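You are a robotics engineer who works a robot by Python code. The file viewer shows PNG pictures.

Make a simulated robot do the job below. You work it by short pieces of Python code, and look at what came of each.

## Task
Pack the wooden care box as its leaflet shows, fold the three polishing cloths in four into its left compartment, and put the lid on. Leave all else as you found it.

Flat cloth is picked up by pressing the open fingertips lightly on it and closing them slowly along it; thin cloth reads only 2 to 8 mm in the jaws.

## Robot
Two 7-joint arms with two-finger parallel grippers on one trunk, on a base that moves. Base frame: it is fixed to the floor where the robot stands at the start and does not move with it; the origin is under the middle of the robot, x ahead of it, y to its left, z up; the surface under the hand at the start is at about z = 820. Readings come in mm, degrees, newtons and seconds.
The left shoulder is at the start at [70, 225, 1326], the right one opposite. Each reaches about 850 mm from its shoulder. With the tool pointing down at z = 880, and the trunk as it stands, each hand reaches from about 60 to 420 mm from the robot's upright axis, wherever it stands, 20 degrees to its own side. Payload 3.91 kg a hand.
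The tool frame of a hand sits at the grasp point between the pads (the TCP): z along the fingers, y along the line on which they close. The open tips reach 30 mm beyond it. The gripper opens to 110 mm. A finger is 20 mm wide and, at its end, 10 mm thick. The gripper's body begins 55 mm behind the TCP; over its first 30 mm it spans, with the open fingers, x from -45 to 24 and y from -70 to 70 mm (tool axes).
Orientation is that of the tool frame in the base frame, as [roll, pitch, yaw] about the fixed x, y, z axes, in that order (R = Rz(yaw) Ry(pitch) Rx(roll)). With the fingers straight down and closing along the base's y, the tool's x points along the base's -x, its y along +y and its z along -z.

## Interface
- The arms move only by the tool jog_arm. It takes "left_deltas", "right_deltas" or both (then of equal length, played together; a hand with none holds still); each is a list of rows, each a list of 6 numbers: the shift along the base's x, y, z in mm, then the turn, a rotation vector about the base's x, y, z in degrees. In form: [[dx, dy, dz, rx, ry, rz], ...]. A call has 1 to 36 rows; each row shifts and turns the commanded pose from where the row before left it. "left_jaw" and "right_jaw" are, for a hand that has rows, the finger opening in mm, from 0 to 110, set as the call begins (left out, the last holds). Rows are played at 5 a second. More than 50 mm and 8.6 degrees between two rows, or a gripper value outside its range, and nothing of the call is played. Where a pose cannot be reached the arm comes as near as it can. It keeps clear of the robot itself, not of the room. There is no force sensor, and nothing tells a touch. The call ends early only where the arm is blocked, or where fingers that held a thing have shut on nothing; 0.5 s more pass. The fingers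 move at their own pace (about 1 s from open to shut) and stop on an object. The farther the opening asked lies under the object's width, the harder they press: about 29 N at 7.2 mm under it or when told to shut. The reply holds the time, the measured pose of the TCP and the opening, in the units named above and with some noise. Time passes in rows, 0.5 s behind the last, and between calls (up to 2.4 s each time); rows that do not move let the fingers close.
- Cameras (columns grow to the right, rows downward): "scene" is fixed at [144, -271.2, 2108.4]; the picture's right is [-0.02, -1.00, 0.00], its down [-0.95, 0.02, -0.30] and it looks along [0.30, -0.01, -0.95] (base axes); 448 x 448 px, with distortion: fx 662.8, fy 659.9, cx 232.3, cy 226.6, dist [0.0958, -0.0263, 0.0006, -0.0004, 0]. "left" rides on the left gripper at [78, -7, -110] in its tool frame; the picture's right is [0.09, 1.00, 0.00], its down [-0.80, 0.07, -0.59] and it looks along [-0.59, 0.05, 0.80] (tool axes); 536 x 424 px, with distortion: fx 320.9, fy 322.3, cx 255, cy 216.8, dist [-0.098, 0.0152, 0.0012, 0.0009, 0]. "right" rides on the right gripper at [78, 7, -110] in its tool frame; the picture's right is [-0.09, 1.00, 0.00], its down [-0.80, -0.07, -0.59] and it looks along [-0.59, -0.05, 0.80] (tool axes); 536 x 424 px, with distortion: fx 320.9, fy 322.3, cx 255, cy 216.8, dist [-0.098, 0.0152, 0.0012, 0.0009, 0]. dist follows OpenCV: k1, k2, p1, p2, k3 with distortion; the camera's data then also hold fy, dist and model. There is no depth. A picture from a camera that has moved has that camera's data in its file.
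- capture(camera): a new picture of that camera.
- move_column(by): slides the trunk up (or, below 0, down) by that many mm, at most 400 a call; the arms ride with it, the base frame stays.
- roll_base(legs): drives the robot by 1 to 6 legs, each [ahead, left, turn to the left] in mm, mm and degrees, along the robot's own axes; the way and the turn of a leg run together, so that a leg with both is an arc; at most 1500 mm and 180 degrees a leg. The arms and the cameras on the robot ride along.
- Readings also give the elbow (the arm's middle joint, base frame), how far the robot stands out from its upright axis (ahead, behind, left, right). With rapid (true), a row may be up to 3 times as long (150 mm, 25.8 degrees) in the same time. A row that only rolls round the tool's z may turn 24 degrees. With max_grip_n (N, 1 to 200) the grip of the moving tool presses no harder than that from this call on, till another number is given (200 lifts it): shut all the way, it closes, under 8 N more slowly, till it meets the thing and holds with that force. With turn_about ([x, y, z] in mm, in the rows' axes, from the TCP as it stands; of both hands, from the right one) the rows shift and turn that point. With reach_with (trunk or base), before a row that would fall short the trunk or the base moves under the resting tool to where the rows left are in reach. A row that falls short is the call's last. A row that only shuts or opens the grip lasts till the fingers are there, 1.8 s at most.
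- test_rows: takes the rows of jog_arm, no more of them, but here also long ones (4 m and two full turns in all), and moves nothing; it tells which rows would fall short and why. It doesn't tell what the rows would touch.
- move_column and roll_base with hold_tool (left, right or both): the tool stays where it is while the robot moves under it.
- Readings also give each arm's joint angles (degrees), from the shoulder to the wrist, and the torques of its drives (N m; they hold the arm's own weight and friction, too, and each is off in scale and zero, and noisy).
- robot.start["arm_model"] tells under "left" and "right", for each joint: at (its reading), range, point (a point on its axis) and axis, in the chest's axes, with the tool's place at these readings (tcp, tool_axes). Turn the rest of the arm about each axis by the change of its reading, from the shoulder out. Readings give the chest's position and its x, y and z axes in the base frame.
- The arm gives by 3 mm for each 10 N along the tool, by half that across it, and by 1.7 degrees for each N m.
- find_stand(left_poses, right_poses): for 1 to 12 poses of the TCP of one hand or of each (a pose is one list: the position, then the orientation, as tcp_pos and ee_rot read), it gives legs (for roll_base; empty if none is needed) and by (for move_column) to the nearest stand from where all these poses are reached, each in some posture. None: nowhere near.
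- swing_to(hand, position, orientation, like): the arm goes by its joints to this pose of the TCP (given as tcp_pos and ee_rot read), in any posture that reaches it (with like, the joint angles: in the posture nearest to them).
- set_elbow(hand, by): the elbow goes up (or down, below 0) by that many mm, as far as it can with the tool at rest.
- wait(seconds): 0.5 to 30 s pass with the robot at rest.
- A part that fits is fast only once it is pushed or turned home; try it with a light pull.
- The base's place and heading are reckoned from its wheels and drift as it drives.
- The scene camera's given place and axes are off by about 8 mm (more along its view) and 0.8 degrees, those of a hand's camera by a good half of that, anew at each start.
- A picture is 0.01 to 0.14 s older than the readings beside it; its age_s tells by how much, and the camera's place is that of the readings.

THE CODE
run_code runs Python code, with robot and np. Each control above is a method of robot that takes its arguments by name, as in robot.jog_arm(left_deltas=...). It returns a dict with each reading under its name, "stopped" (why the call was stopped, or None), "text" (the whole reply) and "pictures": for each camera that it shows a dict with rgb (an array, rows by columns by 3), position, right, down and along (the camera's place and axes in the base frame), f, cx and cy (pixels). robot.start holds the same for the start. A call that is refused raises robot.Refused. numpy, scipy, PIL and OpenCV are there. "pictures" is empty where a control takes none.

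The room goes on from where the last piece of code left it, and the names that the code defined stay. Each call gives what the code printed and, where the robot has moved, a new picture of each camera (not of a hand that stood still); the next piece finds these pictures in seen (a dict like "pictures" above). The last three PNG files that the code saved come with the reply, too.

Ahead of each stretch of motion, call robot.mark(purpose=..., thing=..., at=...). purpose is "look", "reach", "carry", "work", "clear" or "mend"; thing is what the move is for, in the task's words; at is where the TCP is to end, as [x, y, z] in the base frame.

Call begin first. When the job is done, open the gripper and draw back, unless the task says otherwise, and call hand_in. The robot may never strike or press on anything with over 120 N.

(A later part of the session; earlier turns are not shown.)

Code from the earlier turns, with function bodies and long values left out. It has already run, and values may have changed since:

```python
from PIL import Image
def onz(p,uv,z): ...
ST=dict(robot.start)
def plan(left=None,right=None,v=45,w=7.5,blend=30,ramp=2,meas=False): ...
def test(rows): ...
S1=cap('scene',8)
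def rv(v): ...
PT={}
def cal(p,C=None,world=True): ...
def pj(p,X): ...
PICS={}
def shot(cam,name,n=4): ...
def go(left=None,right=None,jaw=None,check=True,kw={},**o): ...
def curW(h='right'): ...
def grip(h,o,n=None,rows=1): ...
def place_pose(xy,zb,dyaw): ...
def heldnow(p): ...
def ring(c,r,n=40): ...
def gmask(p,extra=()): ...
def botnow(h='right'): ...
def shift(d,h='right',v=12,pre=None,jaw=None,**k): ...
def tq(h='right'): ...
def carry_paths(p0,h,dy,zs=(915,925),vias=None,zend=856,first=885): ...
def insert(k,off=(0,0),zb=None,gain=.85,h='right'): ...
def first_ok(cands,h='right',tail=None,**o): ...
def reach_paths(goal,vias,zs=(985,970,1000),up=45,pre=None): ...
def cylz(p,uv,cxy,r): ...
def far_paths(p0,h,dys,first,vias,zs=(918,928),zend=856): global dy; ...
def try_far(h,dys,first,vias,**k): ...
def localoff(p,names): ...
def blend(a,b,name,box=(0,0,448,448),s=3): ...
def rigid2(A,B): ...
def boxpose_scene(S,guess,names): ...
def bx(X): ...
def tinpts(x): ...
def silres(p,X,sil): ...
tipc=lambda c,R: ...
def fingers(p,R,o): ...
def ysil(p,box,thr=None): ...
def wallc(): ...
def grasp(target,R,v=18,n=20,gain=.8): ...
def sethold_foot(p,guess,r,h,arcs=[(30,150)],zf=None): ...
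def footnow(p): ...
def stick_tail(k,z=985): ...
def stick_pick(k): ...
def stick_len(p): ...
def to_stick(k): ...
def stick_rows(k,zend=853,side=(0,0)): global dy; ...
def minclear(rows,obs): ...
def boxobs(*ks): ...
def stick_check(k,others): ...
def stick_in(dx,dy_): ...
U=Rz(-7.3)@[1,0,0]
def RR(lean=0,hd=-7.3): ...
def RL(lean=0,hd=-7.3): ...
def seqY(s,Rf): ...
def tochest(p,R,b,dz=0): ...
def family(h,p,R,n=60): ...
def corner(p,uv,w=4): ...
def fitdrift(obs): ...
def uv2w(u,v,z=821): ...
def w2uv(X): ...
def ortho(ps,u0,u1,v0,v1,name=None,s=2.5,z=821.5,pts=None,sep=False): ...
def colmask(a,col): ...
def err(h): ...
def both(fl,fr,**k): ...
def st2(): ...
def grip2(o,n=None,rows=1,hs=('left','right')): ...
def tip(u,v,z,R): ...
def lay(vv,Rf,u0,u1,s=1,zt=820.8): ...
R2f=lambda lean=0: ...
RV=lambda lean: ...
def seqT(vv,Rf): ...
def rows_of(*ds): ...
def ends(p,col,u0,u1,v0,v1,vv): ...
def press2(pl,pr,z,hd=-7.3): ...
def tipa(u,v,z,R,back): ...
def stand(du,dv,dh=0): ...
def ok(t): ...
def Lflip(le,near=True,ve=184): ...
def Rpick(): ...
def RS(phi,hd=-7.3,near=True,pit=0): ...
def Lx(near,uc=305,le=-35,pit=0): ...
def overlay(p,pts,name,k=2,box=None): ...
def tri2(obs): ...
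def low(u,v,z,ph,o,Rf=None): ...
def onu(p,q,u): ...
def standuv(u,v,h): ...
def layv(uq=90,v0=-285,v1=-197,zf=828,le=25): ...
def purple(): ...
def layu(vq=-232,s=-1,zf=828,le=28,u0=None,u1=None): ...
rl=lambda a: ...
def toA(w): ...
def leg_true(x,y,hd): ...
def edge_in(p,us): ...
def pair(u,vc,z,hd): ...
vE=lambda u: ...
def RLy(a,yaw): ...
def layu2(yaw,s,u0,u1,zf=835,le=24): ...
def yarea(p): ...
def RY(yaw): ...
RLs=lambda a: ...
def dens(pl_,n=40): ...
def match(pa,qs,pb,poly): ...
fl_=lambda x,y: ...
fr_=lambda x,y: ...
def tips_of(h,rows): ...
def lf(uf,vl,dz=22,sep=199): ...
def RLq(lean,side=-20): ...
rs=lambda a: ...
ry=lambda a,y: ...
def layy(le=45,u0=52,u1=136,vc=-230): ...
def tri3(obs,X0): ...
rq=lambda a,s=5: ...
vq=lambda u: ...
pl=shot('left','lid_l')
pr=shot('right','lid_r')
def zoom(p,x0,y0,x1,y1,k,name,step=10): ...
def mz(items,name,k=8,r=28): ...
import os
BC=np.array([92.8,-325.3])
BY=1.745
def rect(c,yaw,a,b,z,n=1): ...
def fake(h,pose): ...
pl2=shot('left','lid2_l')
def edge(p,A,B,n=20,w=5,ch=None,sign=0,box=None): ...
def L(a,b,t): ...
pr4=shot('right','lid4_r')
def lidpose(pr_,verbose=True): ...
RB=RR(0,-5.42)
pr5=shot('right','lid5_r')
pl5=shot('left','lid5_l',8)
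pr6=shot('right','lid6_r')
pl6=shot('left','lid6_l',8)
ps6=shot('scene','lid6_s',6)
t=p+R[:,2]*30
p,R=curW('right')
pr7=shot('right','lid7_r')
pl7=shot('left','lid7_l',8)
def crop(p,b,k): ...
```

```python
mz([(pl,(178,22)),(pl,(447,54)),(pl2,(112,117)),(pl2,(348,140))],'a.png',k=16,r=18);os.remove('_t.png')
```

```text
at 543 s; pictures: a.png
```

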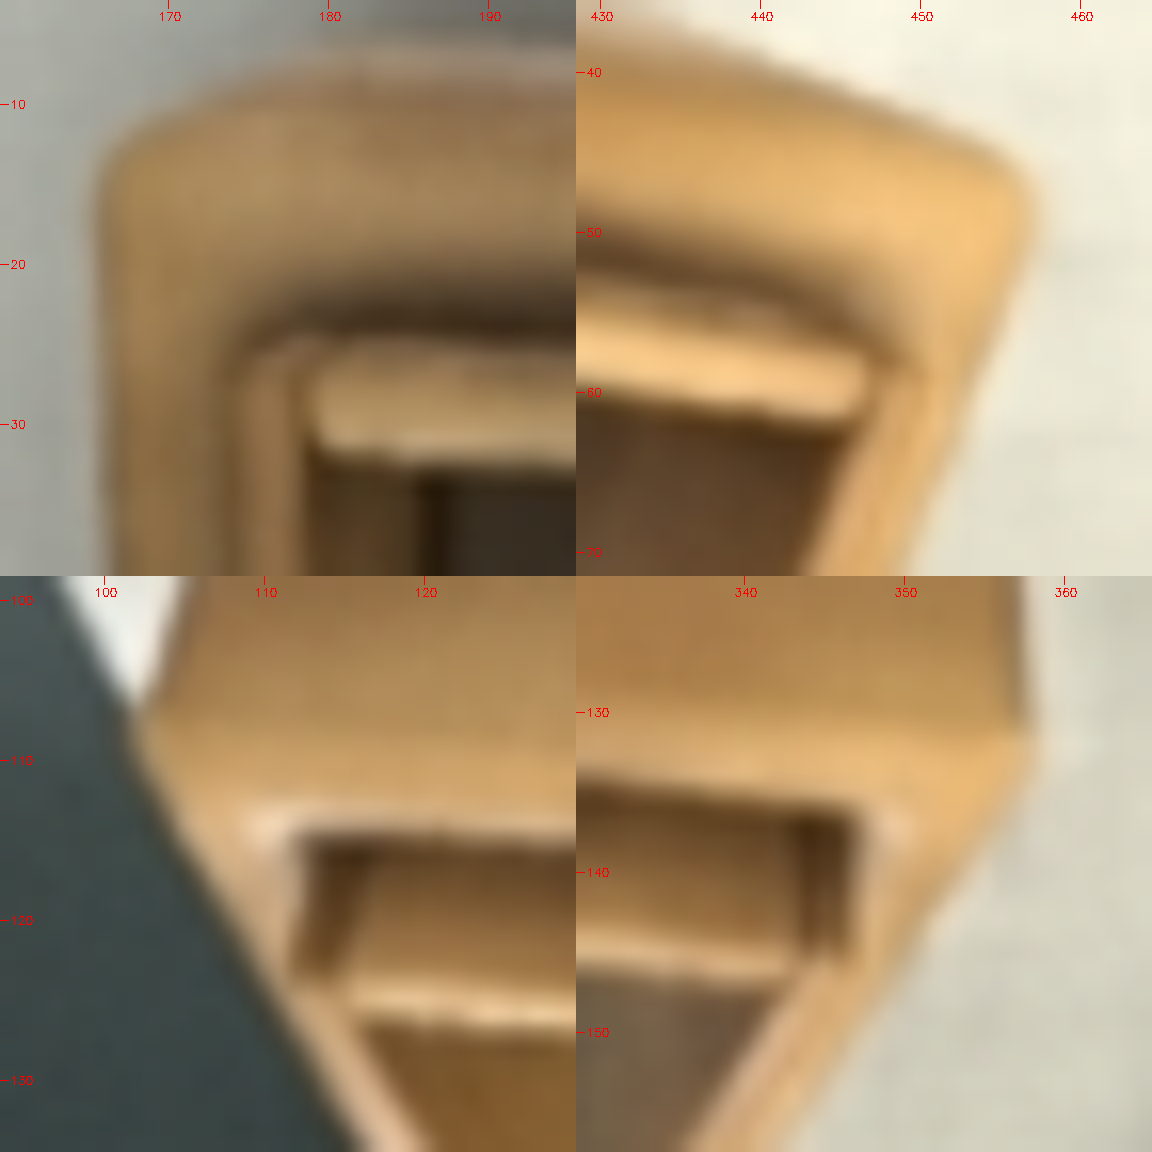

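```python
print('lip inner top FL',tri3([(pl,(179.2,31.7)),(pl2,(115,126))],[375,-160,873]))
print('lip inner top BL',tri3([(pl,(445.7,62)),(pl2,(342.7,146.8))],[560,-175,873]))
print('lip foot FL',tri3([(pl,(176,23.5)),(pl2,(112.2,114.3))],[375,-160,865]))
print('lip foot BL',tri3([(pl,(446.5,56)),(pl2,(347.3,135.8))],[560,-175,865]))
print('outer FL',tri3([(pl,(166,13)),(pl2,(102,108.5))],[375,-160,865]))
print('outer BL',tri3([(pl,(457.5,47.5)),(pl2,(358.3,132.5))],[560,-175,865]))
# foot line of the lip's outer face, 7 mm inside the outer wall
c=cal(pl2)
for z in (864,865,866,867,868):
    a=w2uv(onz(c,(112.2,114.3),z));b=w2uv(onz(c,(347.3,135.8),z));print(z,a.round(1),b.round(1),round(np.linalg.norm(a-b),1))
# seam: lid edge vs box edge
c=cal(pl7)
zoom(pl7,85,55,380,185,4,'a.png')
print(np.round(pj(c,rect(BC,BY,209,359.5,866.9))[:2],1).tolist(),np.round(pj(c,rect(BC,BY,207.3,357.7,866.9))[:2],1).tolist())
```

```text
lip inner top FL (array([  -6. , -159.2,  873.8]), array([-0.4, -0.1,  0.5,  0.1]))
lip inner top BL (array([ 181.3, -153.6,  873.2]), array([ 0.2,  0.1, -0.2, -0.1]))
lip foot FL (array([  -9.6, -155.7,  865.2]), array([-0., -0.,  0.,  0.]))
lip foot BL (array([ 184.9, -150.7,  864.2]), array([-0.3, -0.1,  0.3,  0.2]))
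outer FL (array([ -16.4, -149.9,  864.6]), array([ 0.1,  0. , -0.1, -0. ]))
outer BL (array([ 191.2, -143.8,  864.1]), array([ 0.3,  0.1, -0.3, -0.2]))
864 [ -10.5 -157.5] [ 184.7 -150.7] 195.3
865 [  -9.8 -156. ] [ 184.1 -149.3] 194.0
866 [  -9.1 -154.5] [ 183.5 -147.8] 192.8
867 [  -8.4 -153.1] [ 183.  -146.4] 191.5
868 [  -7.7 -151.6] [ 182.4 -145. ] 190.2
[[100.9, 109.7], [360.8, 134.0]] [[102.4, 110.4], [359.4, 134.5]]
at 543 s; pictures: a.png
```

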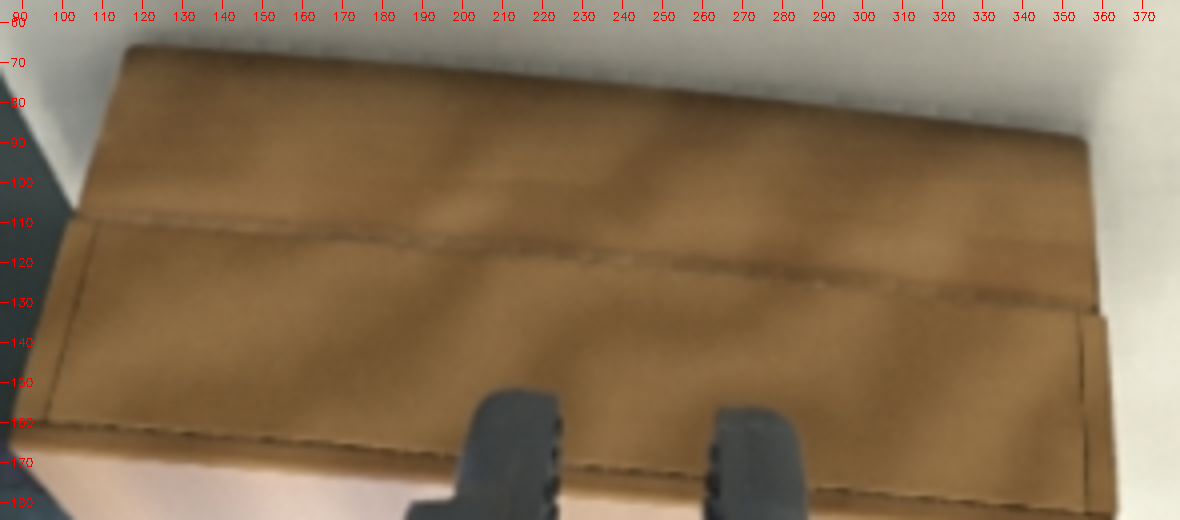

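```python
zoom(pr,120,30,370,250,5,'a.png')
zoom(pl2,195,185,275,245,12,'b.png')
zoom(PICS['lid_s'],235,220,345,335,9,'c.png')
print({k:np.round(np.r_[w2uv(bx(PT[k])),PT[k][2]],1).tolist() for k in ['blue cap','green top','orange top','blk','wht','red top','divF','rimBRin','rimFR']})
```

```text
{'blue cap': [286.2, 103.4, 895.5], 'green top': [499.5, 126.7, 889.0], 'orange top': [562.4, 137.8, 894.3], 'blk': [269.2, -21.0, 902.0], 'wht': [264.0, -56.1, 902.4], 'red top': [547.0, 297.0, 863.8], 'divF': [-0.5, -315.6, 863.9], 'rimBRin': [190.1, -486.1, 874.6], 'rimFR': [2.8, -496.7, 865.8]}
at 543 s; pictures: a.png, b.png, c.png
```

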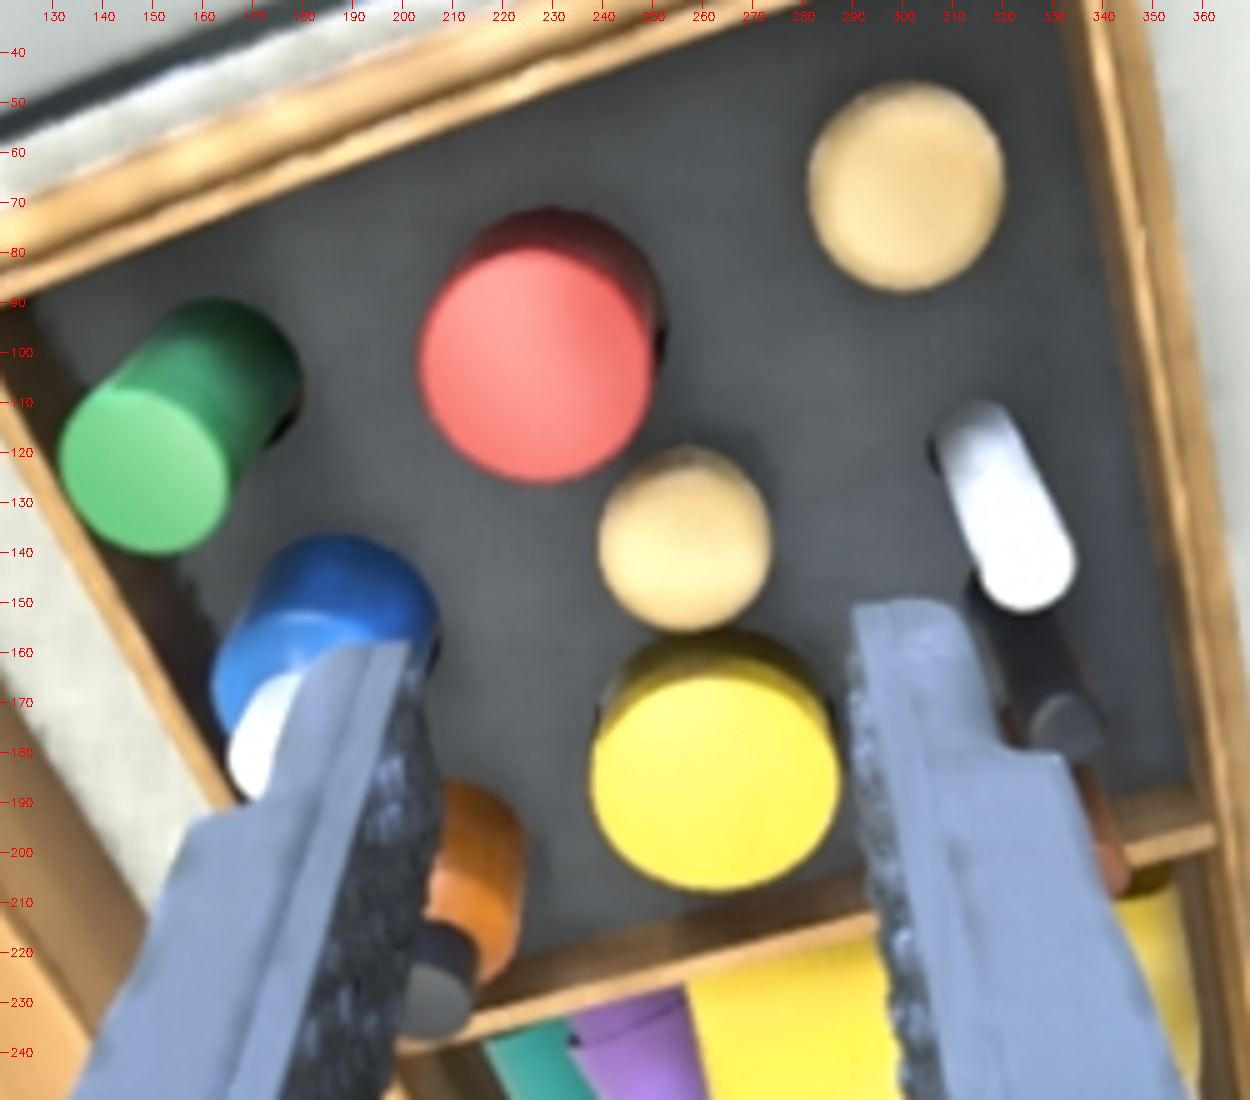

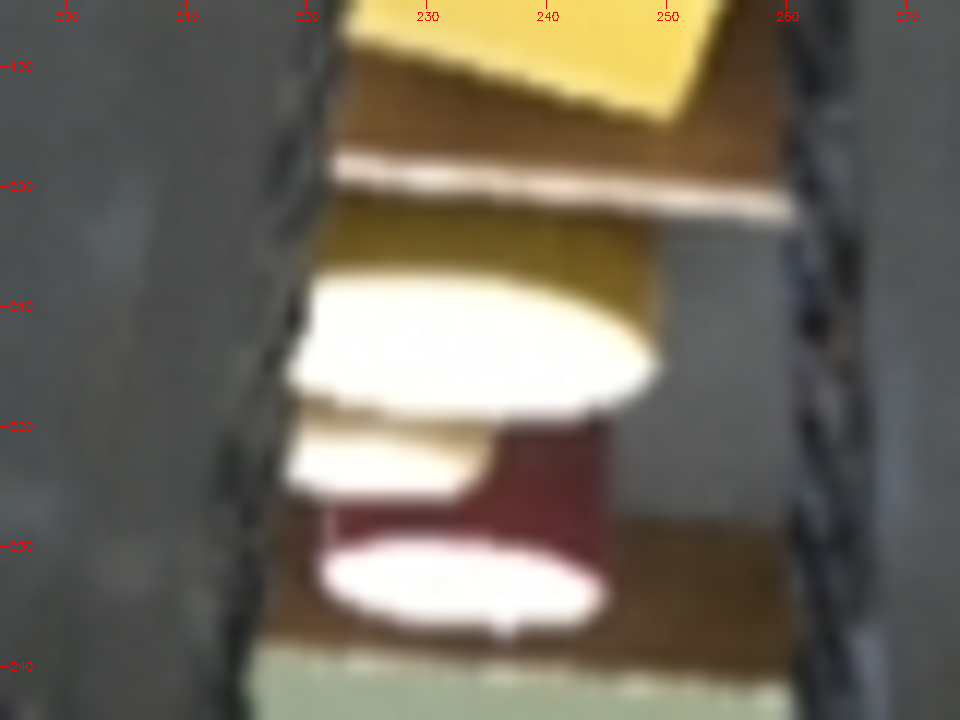

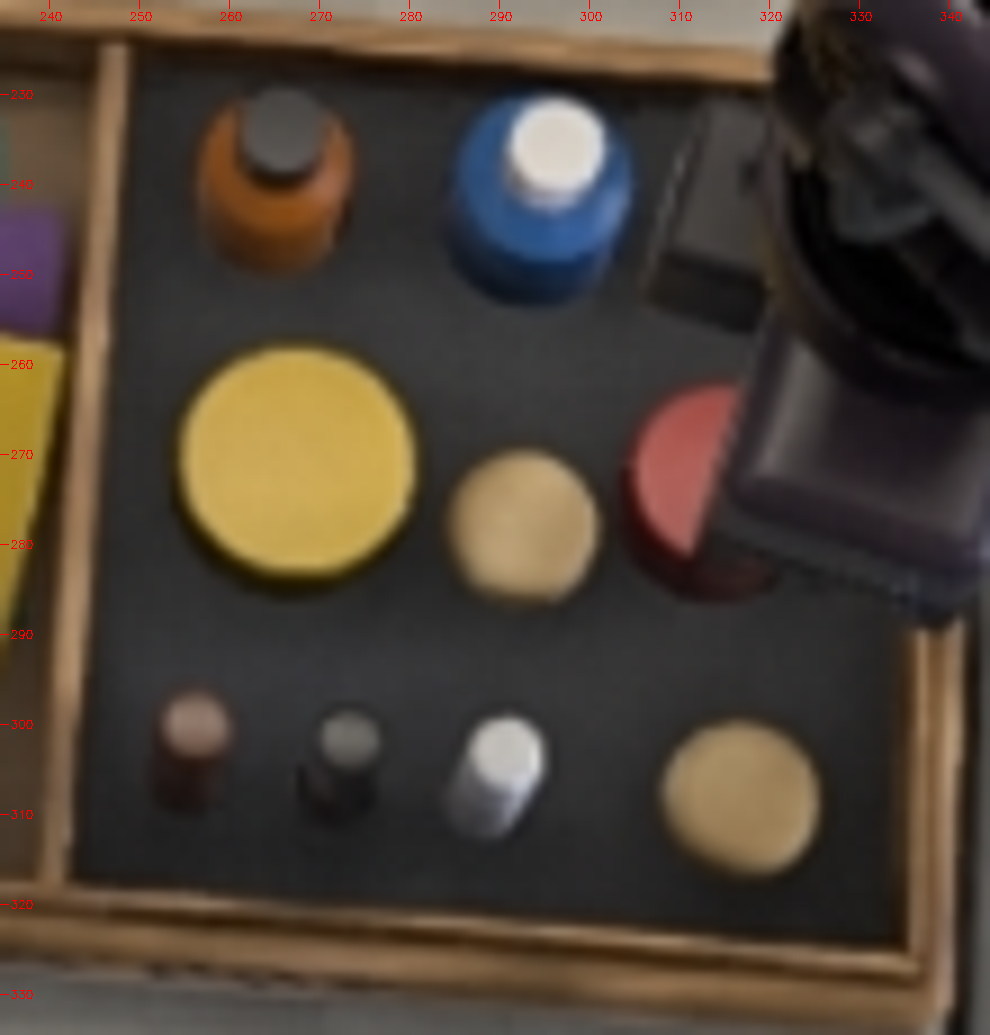

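```python
s=PICS['lid_s']
def sc(q,ref=(1.5,0.2)): return (q[0]+ref[0],q[1]+ref[1])
for n,a,b in [('white',(290.7,302.8),(324.7,143)),('black',(273.4,301.5),(332.6,175.2)),('orange',(265.7,234),(205.5,229.5)),('yellow',(267.5,270.7),(262.3,186.3))]:
    print(n,tri3([(s,sc(a)),(pr,b)],[430,-400,900]))
print('yellow via left',tri3([(pl2,(233,213.2)),(pr,(262.3,186.3))],[430,-400,880]))
print('red via left',tri3([(pl2,(233,233)),(pr,(226.7,102.7))],[430,-400,880]))
zoom(pr4,470,20,536,110,8,'a.png')
print('orange 2 hand views',tri3([(pr4,(508.5,68)),(pr,(205.5,229.5))],[520,-380,900]))
for k in ['Rm_white','R50','Rin']: print(k,PICS[k].get('sid'),np.round(cal(PICS[k])['position']))
Image.fromarray(np.hstack([PICS[k]['rgb'] for k in ['Rm_white','R50']])).save('b.png')
```

```text
white (array([  30.5, -407.8,  902.4]), array([ 0.1,  0.2, -0.1,  0.1]))
black (array([  28.9, -375.8,  902.2]), array([ 0.1,  0.4, -0.1,  0.1]))
orange (array([ 159. , -348.6,  899.5]), array([-0. ,  0.1, -0.1,  0. ]))
yellow (array([  96.2, -360.6,  865.9]), array([-0. , -0.2,  0.1, -0. ]))
yellow via left (array([  96.5, -362.1,  868.4]), array([-0.8, -0.2, -0.5,  0.1]))
red via left (array([ 101.5, -453.3,  872.2]), array([ 0.2,  0.1,  0.1, -0. ]))
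orange 2 hand views (array([ 157.7, -351. ,  902.5]), array([ 0. ,  0.1, -0.1, -0.1]))
Rm_white 1 [ 364. -481. 1043.]
R50 1 [ 362. -482. 1100.]
Rin 1 [ 362. -481. 1021.]
at 543 s; pictures: a.png, b.png
```

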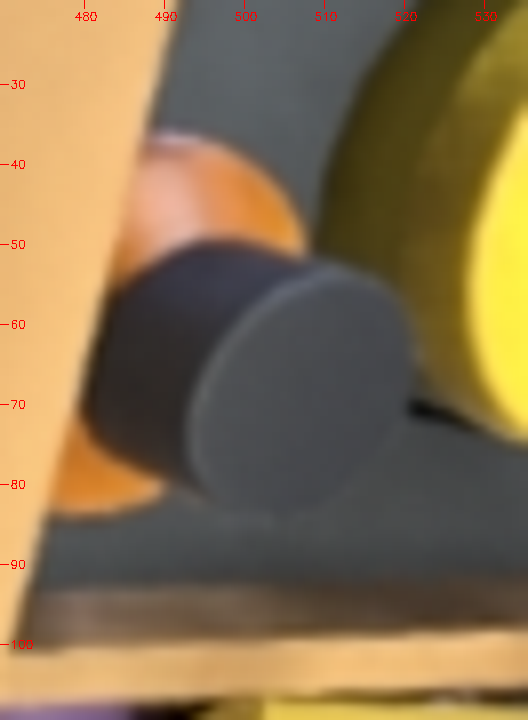

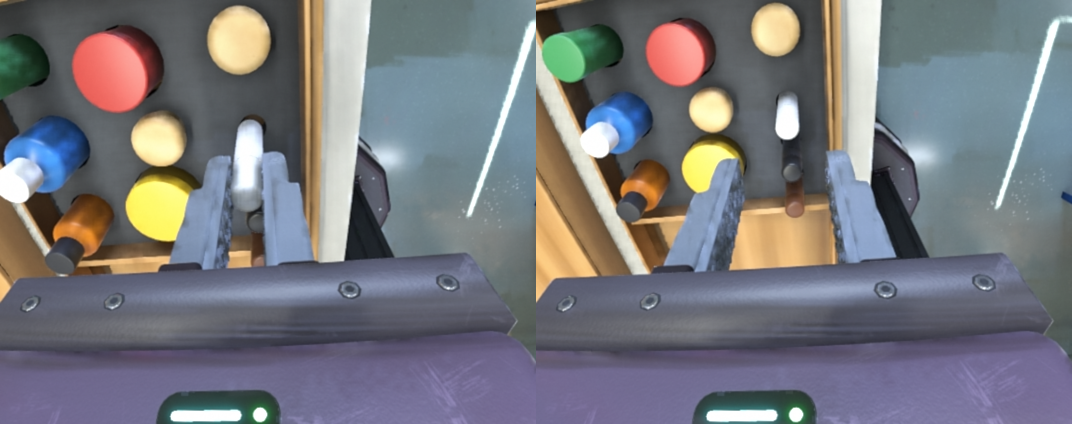

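```python
r=go(right=[tip(93.4,-324.7,903.8,RB)],v=3,ramp=1)
print(ST['right_opening'],ST['right_joint torques'],err('right'))
p,R=curW('right');print(np.round(w2uv(p+R[:,2]*30),1),np.round(p+R[:,2]*30,1),np.degrees(np.arctan2(R[1,1],R[0,1])),R[:,2].round(4).tolist())
pr8=shot('right','lid8_r');pl8=shot('left','lid8_l',8)
lidpose(pr8)
Image.fromarray(np.vstack([np.hstack([crop(q,(85,90,140,135),8) for q in(pl6,pl7,pl8)]),np.hstack([crop(q,(320,112,375,157),8) for q in(pl6,pl7,pl8)])])).save('a.png')
```

```text
17.7 [4.97, -0.07, -0.52, -0.27, 0.9, -0.5, -0.14] [-0.1  0.1 13. ]
[  93.3 -324.7] [ 451.3 -333.9  916.8] 174.56562191005798 [0.0014, -0.0036, -1.0]
tips [  93.3 -324.7] 916.8 edges [[-12.51, 1.96, 30.0], [198.87, 1.85, 30.0]] mid 93.18 w 211.4
at 544 s; pictures: scene, right, a.png
```

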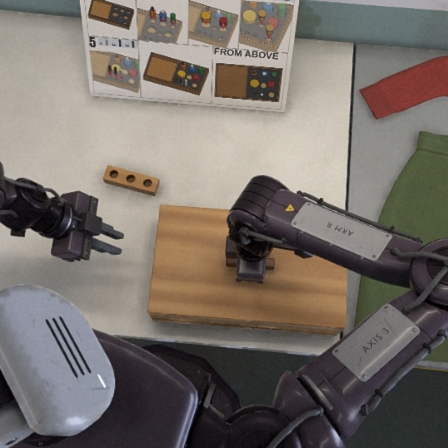

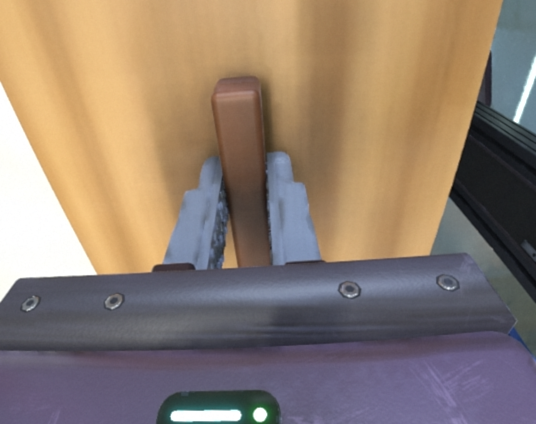

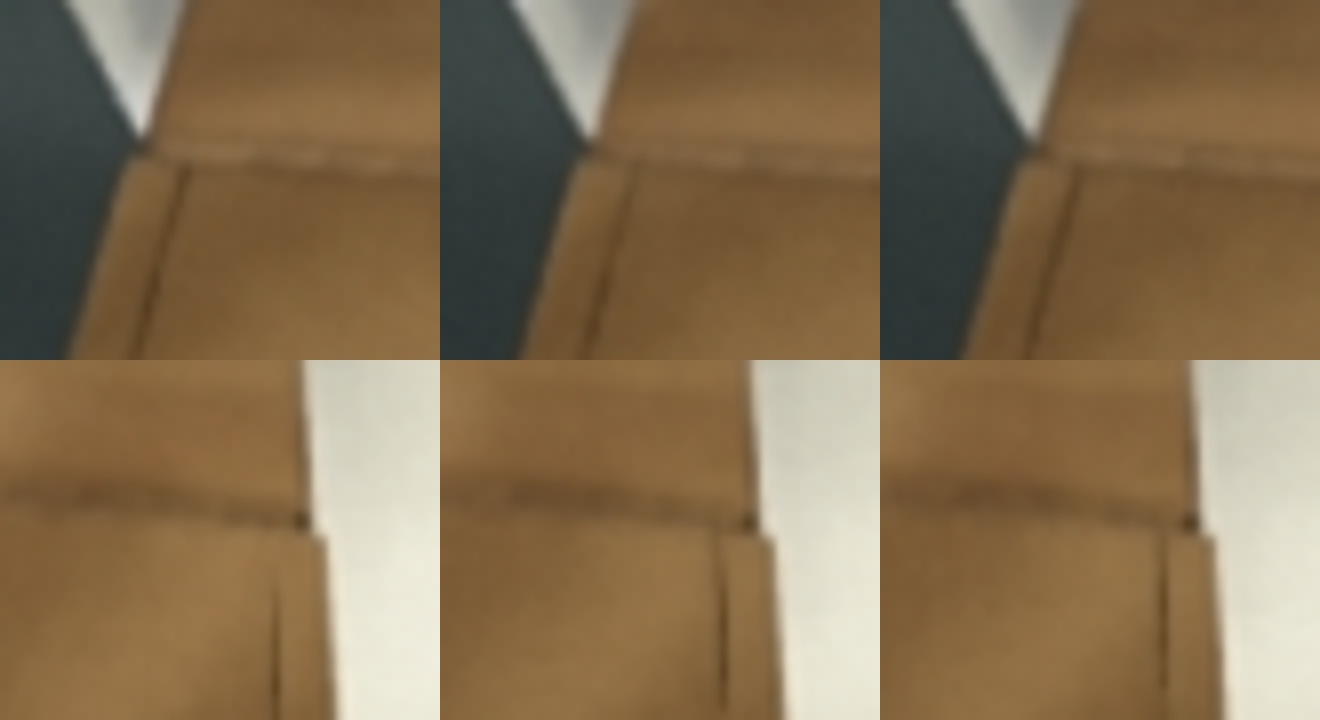

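```python
r=go(right=[tip(93.4,-324.7,898.6,RB)],v=3,ramp=1)
print(ST['right_opening'],ST['right_joint torques'],err('right'))
p,R=curW('right');print(np.round(w2uv(p+R[:,2]*30),1),np.round(p+R[:,2]*30,1),np.degrees(np.arctan2(R[1,1],R[0,1])),R[:,2].round(4).tolist())
pr9=shot('right','lid9_r');pl9=shot('left','lid9_l',8)
lidpose(pr9)
Image.fromarray(np.vstack([np.hstack([crop(q,(85,90,140,135),8) for q in(pl6,pl8,pl9)]),np.hstack([crop(q,(320,112,375,157),8) for q in(pl6,pl8,pl9)])])).save('a.png')
```

```text
17.7 [1.49, -1.03, -2.59, -0.74, 1.45, -0.67, -0.04] [-0.1  0.2 18.2]
[  93.3 -324.6] [ 451.3 -333.8  916.8] 174.56562191005798 [0.0014, -0.0036, -1.0]
tips [  93.3 -324.6] 916.8 edges [[-12.5, 1.97, 30.0], [198.88, 1.85, 30.0]] mid 93.19 w 211.4
at 545 s; pictures: scene, a.png
```

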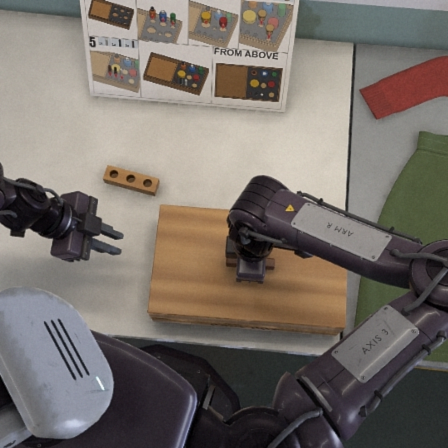

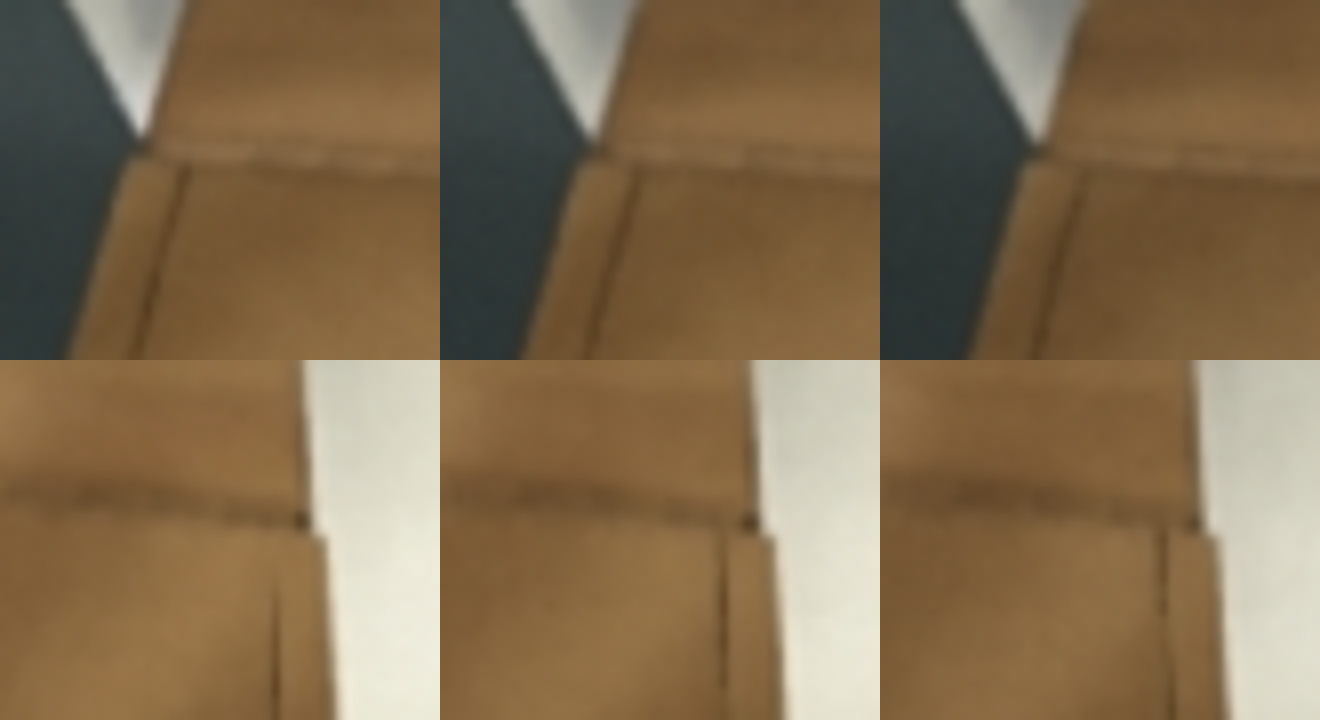

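```python
r=go(right=[tip(93.4,-324.7,920.0,RB)],v=6,ramp=2)
print(ST['right_opening'],ST['right_joint torques'],err('right'))
p,R=curW('right');print(np.round(w2uv(p+R[:,2]*30),1),np.round(p+R[:,2]*30,1),np.degrees(np.arctan2(R[1,1],R[0,1])),R[:,2].round(4).tolist())
pr10=shot('right','lid10_r');pl10=shot('left','lid10_l',8)
lidpose(pr10)
Image.fromarray(np.vstack([np.hstack([crop(q,(90,58,140,128),8) for q in(pl2,pl6,pl10)]),np.hstack([crop(q,(322,80,372,150),8) for q in(pl2,pl6,pl10)])])).save('a.png')
```

```text
17.7 [14.84, -0.62, 7.17, 1.03, -0.07, 0.08, -0.09] [-0.2 -0.7  0.5]
[  93.3 -325.4] [ 451.2 -334.7  920.5] 174.56527284456203 [-0.0002, -0.0017, -1.0]
tips [  93.3 -325.4] 920.5 edges [[-12.53, 1.98, 30.0], [198.82, 1.8, 30.0]] mid 93.14 w 211.4
at 546 s; pictures: scene, right, a.png
```

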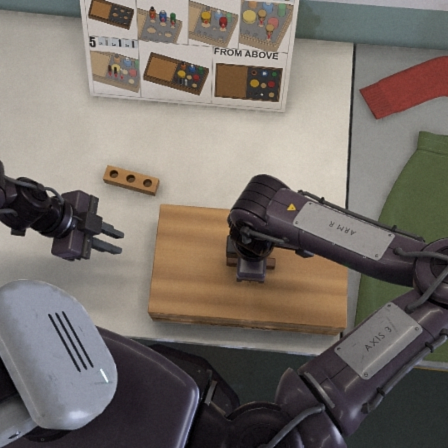

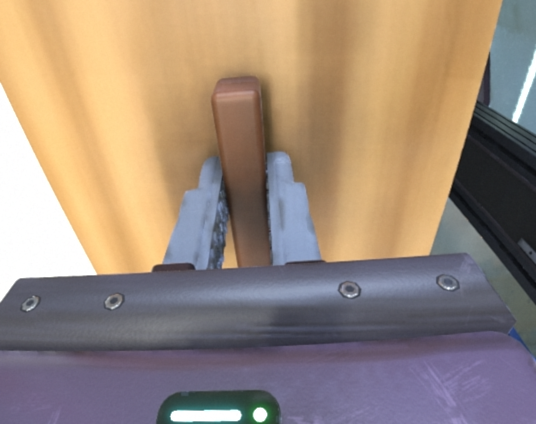

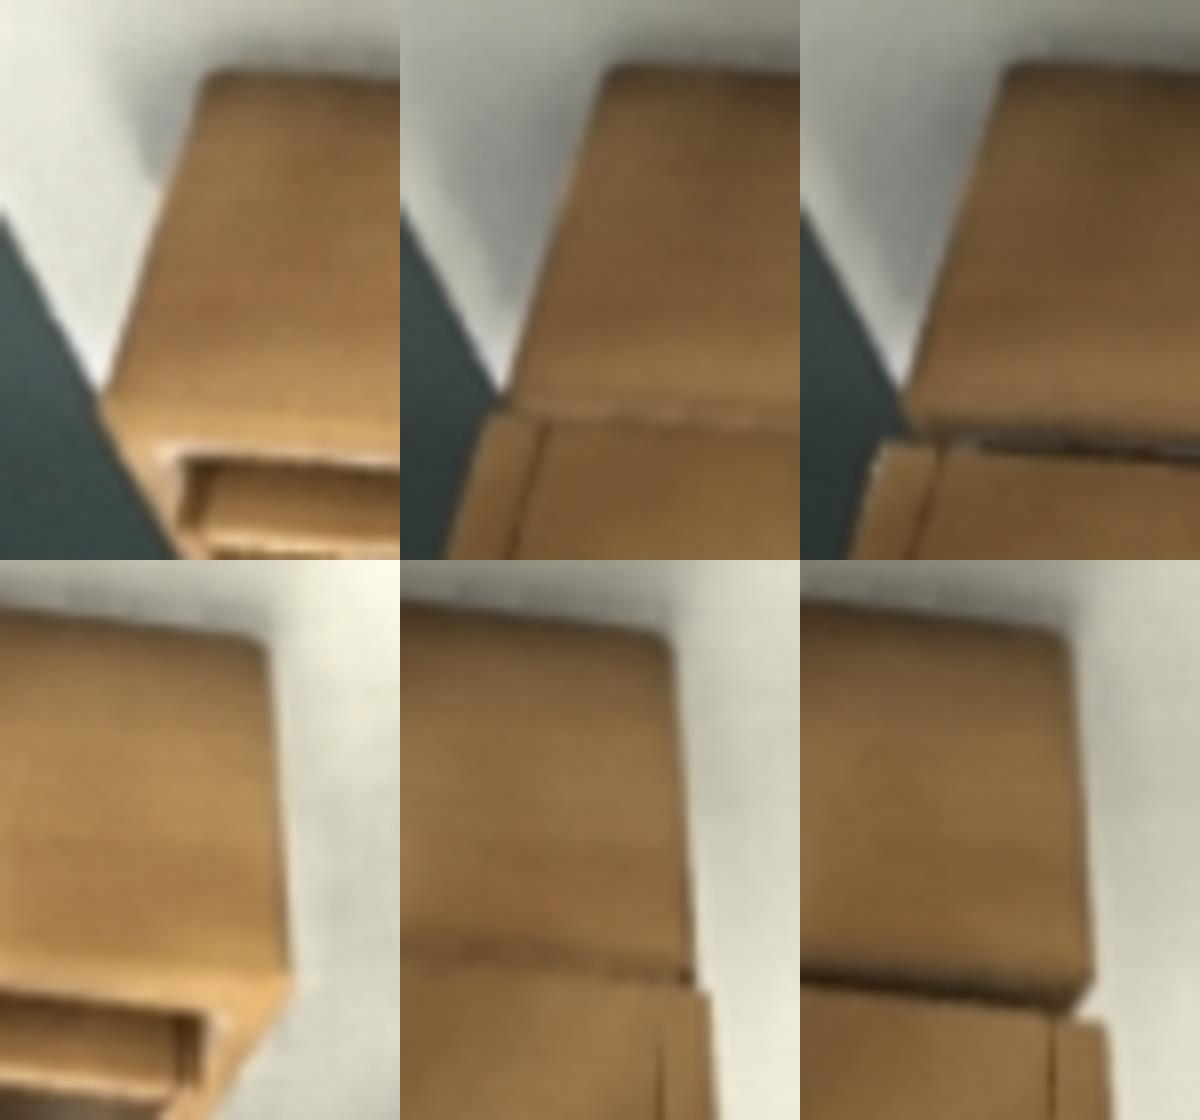

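```python
robot.mark(purpose='carry',thing='lid',at=np.round(tip(93.2,-325.2,916.8,RB)[0]).tolist())
r=go(right=[tip(93.3,-324.7,915.4,RB)],v=3,ramp=1)
p,R=curW('right');print(np.round(w2uv(p+R[:,2]*30),1),np.round(p+R[:,2]*30,1),err('right'))
RE=RR(0,-12)
endR=tip(70,-470,1030,RE);endL=tip(100,-20,990,rv(-U*25)@RL(0,-5.5))
rows=plan([endL],[tip(93.3,-326,975,RB),endR]);print(test(rows))
if abs(p[2]+R[2,2]*30-916.8)<0.5:
    robot.mark(purpose='clear',thing='lid',at=np.round(endR[0]).tolist())
    r=grip('right',60)
    print(ST['right_opening'],err('right'))
pl11=shot('left','lid11_l',8)
Image.fromarray(np.vstack([crop(q,(85,55,380,185),4) for q in(pl6,pl11)])).save('a.png')
```

```text
[  92.9 -325.6] [ 450.8 -334.8  916.9] [-0.5 -0.8  1.5]
every row is in reach
59.6 [-0.2 -0.1  1.4]
at 548 s; pictures: scene, right, a.png
```

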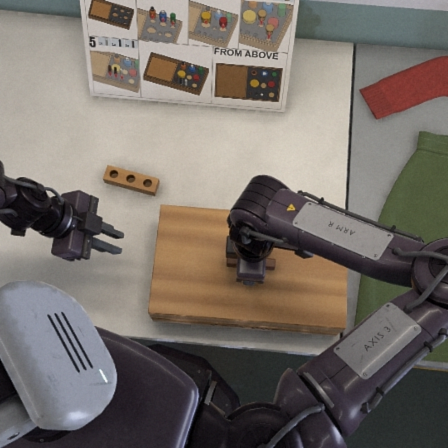

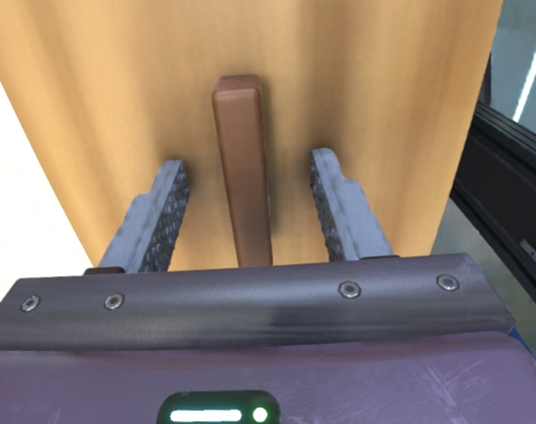

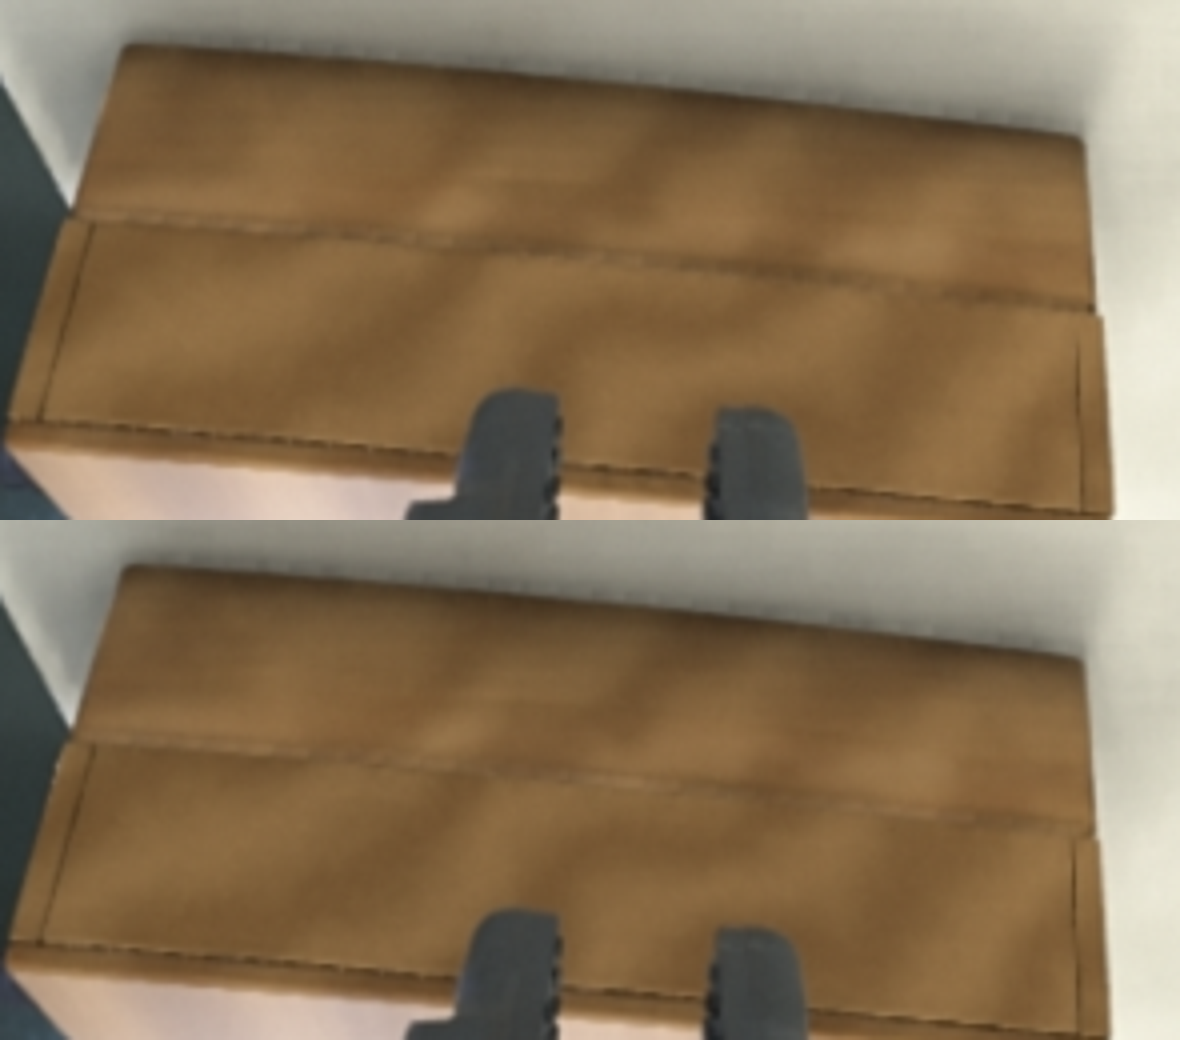

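```python
RE=RR(0,-10)
endR=tip(100,-540,1020,RE)
robot.mark(purpose='clear',thing='lid',at=np.round(endR[0]).tolist())
r=go(left=[endL],right=[tip(93.3,-326,985,RB),endR],jaw={'left':80,'right':80},blend=25)
print(ST['left_opening'],ST['right_opening'],ST['left_tcp_pos'],ST['right_tcp_pos'])
pe=shot('scene','end_s',6);pre=shot('right','end_r',6);ple=shot('left','end_l',6)
s1=S1 if isinstance(S1,dict) else PICS['S1']
Image.fromarray(np.hstack([np.array(Image.fromarray(q['rgb']).resize((800,800),Image.BICUBIC)) for q in(s1,pe)])).save('a.png')
overlay(pre,[(rect(BC,BY,208.8,358.6,866.8,1),(255,0,0)),(rect(BC,BY,208.8,358.6,916.8,1),(0,0,255))],'b.png',3,(60,0,480,270))
```

```text
80.5 79.6 [494.0, -24.9, 1016.2] [432.0, -551.5, 1049.0]
at 551 s; pictures: scene, right, left, a.png, b.png
```

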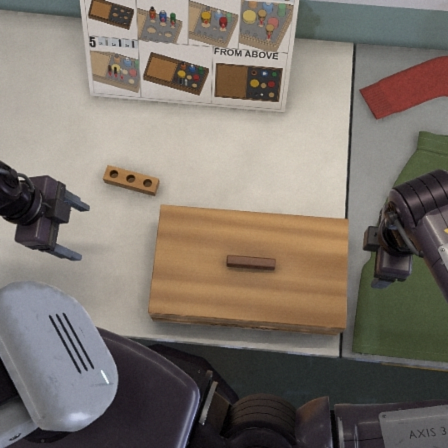

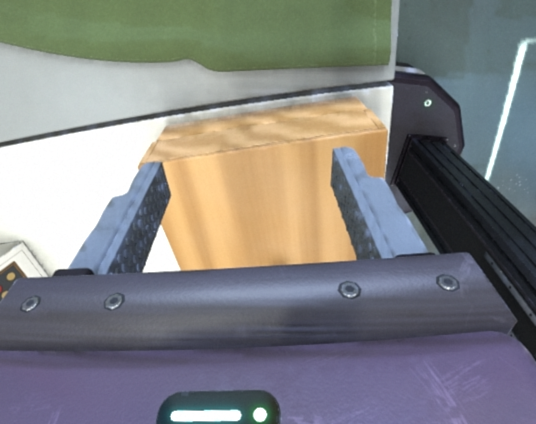

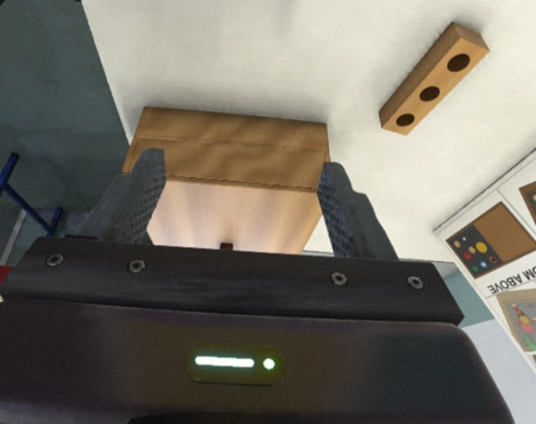

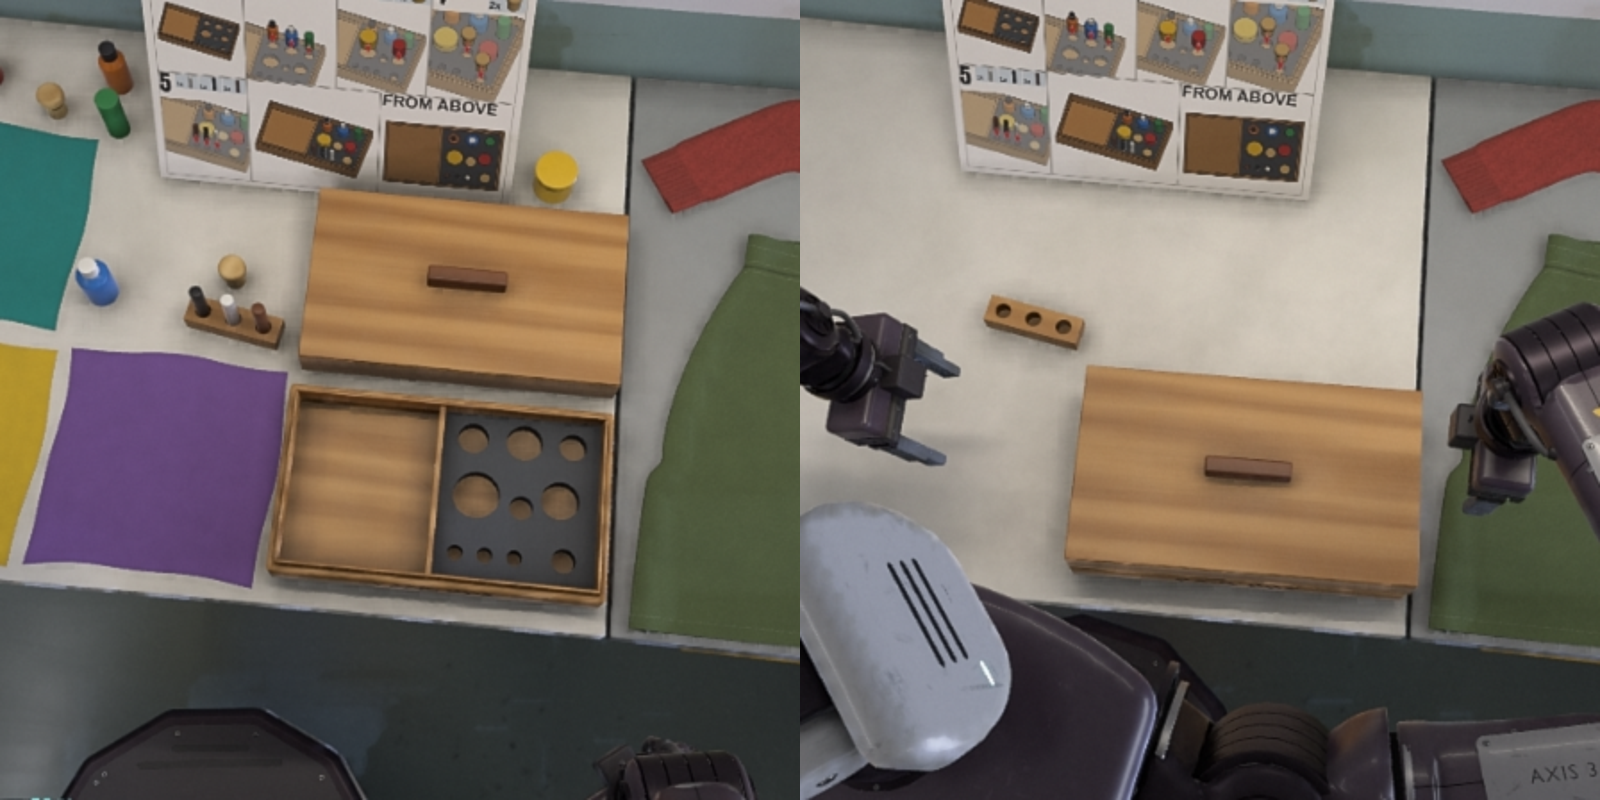

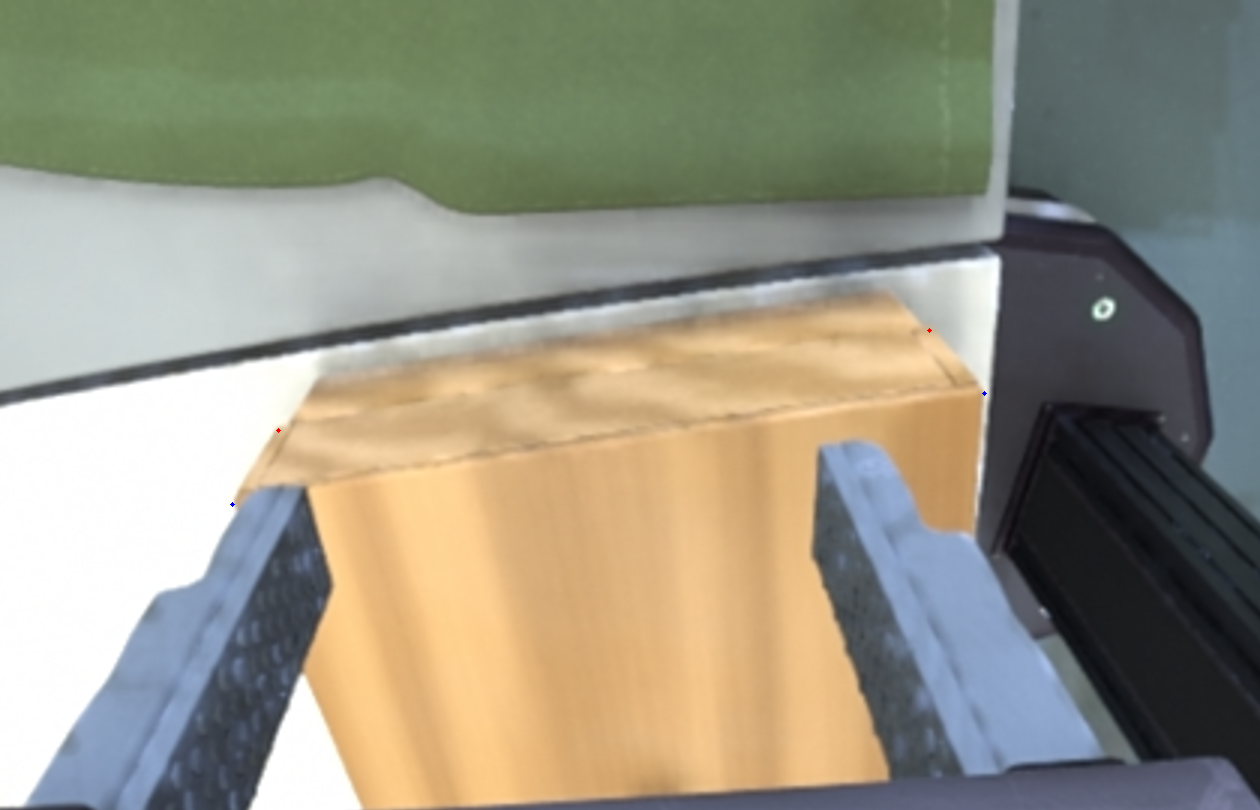

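Request:
hand_in()

```text
Handed in.
```

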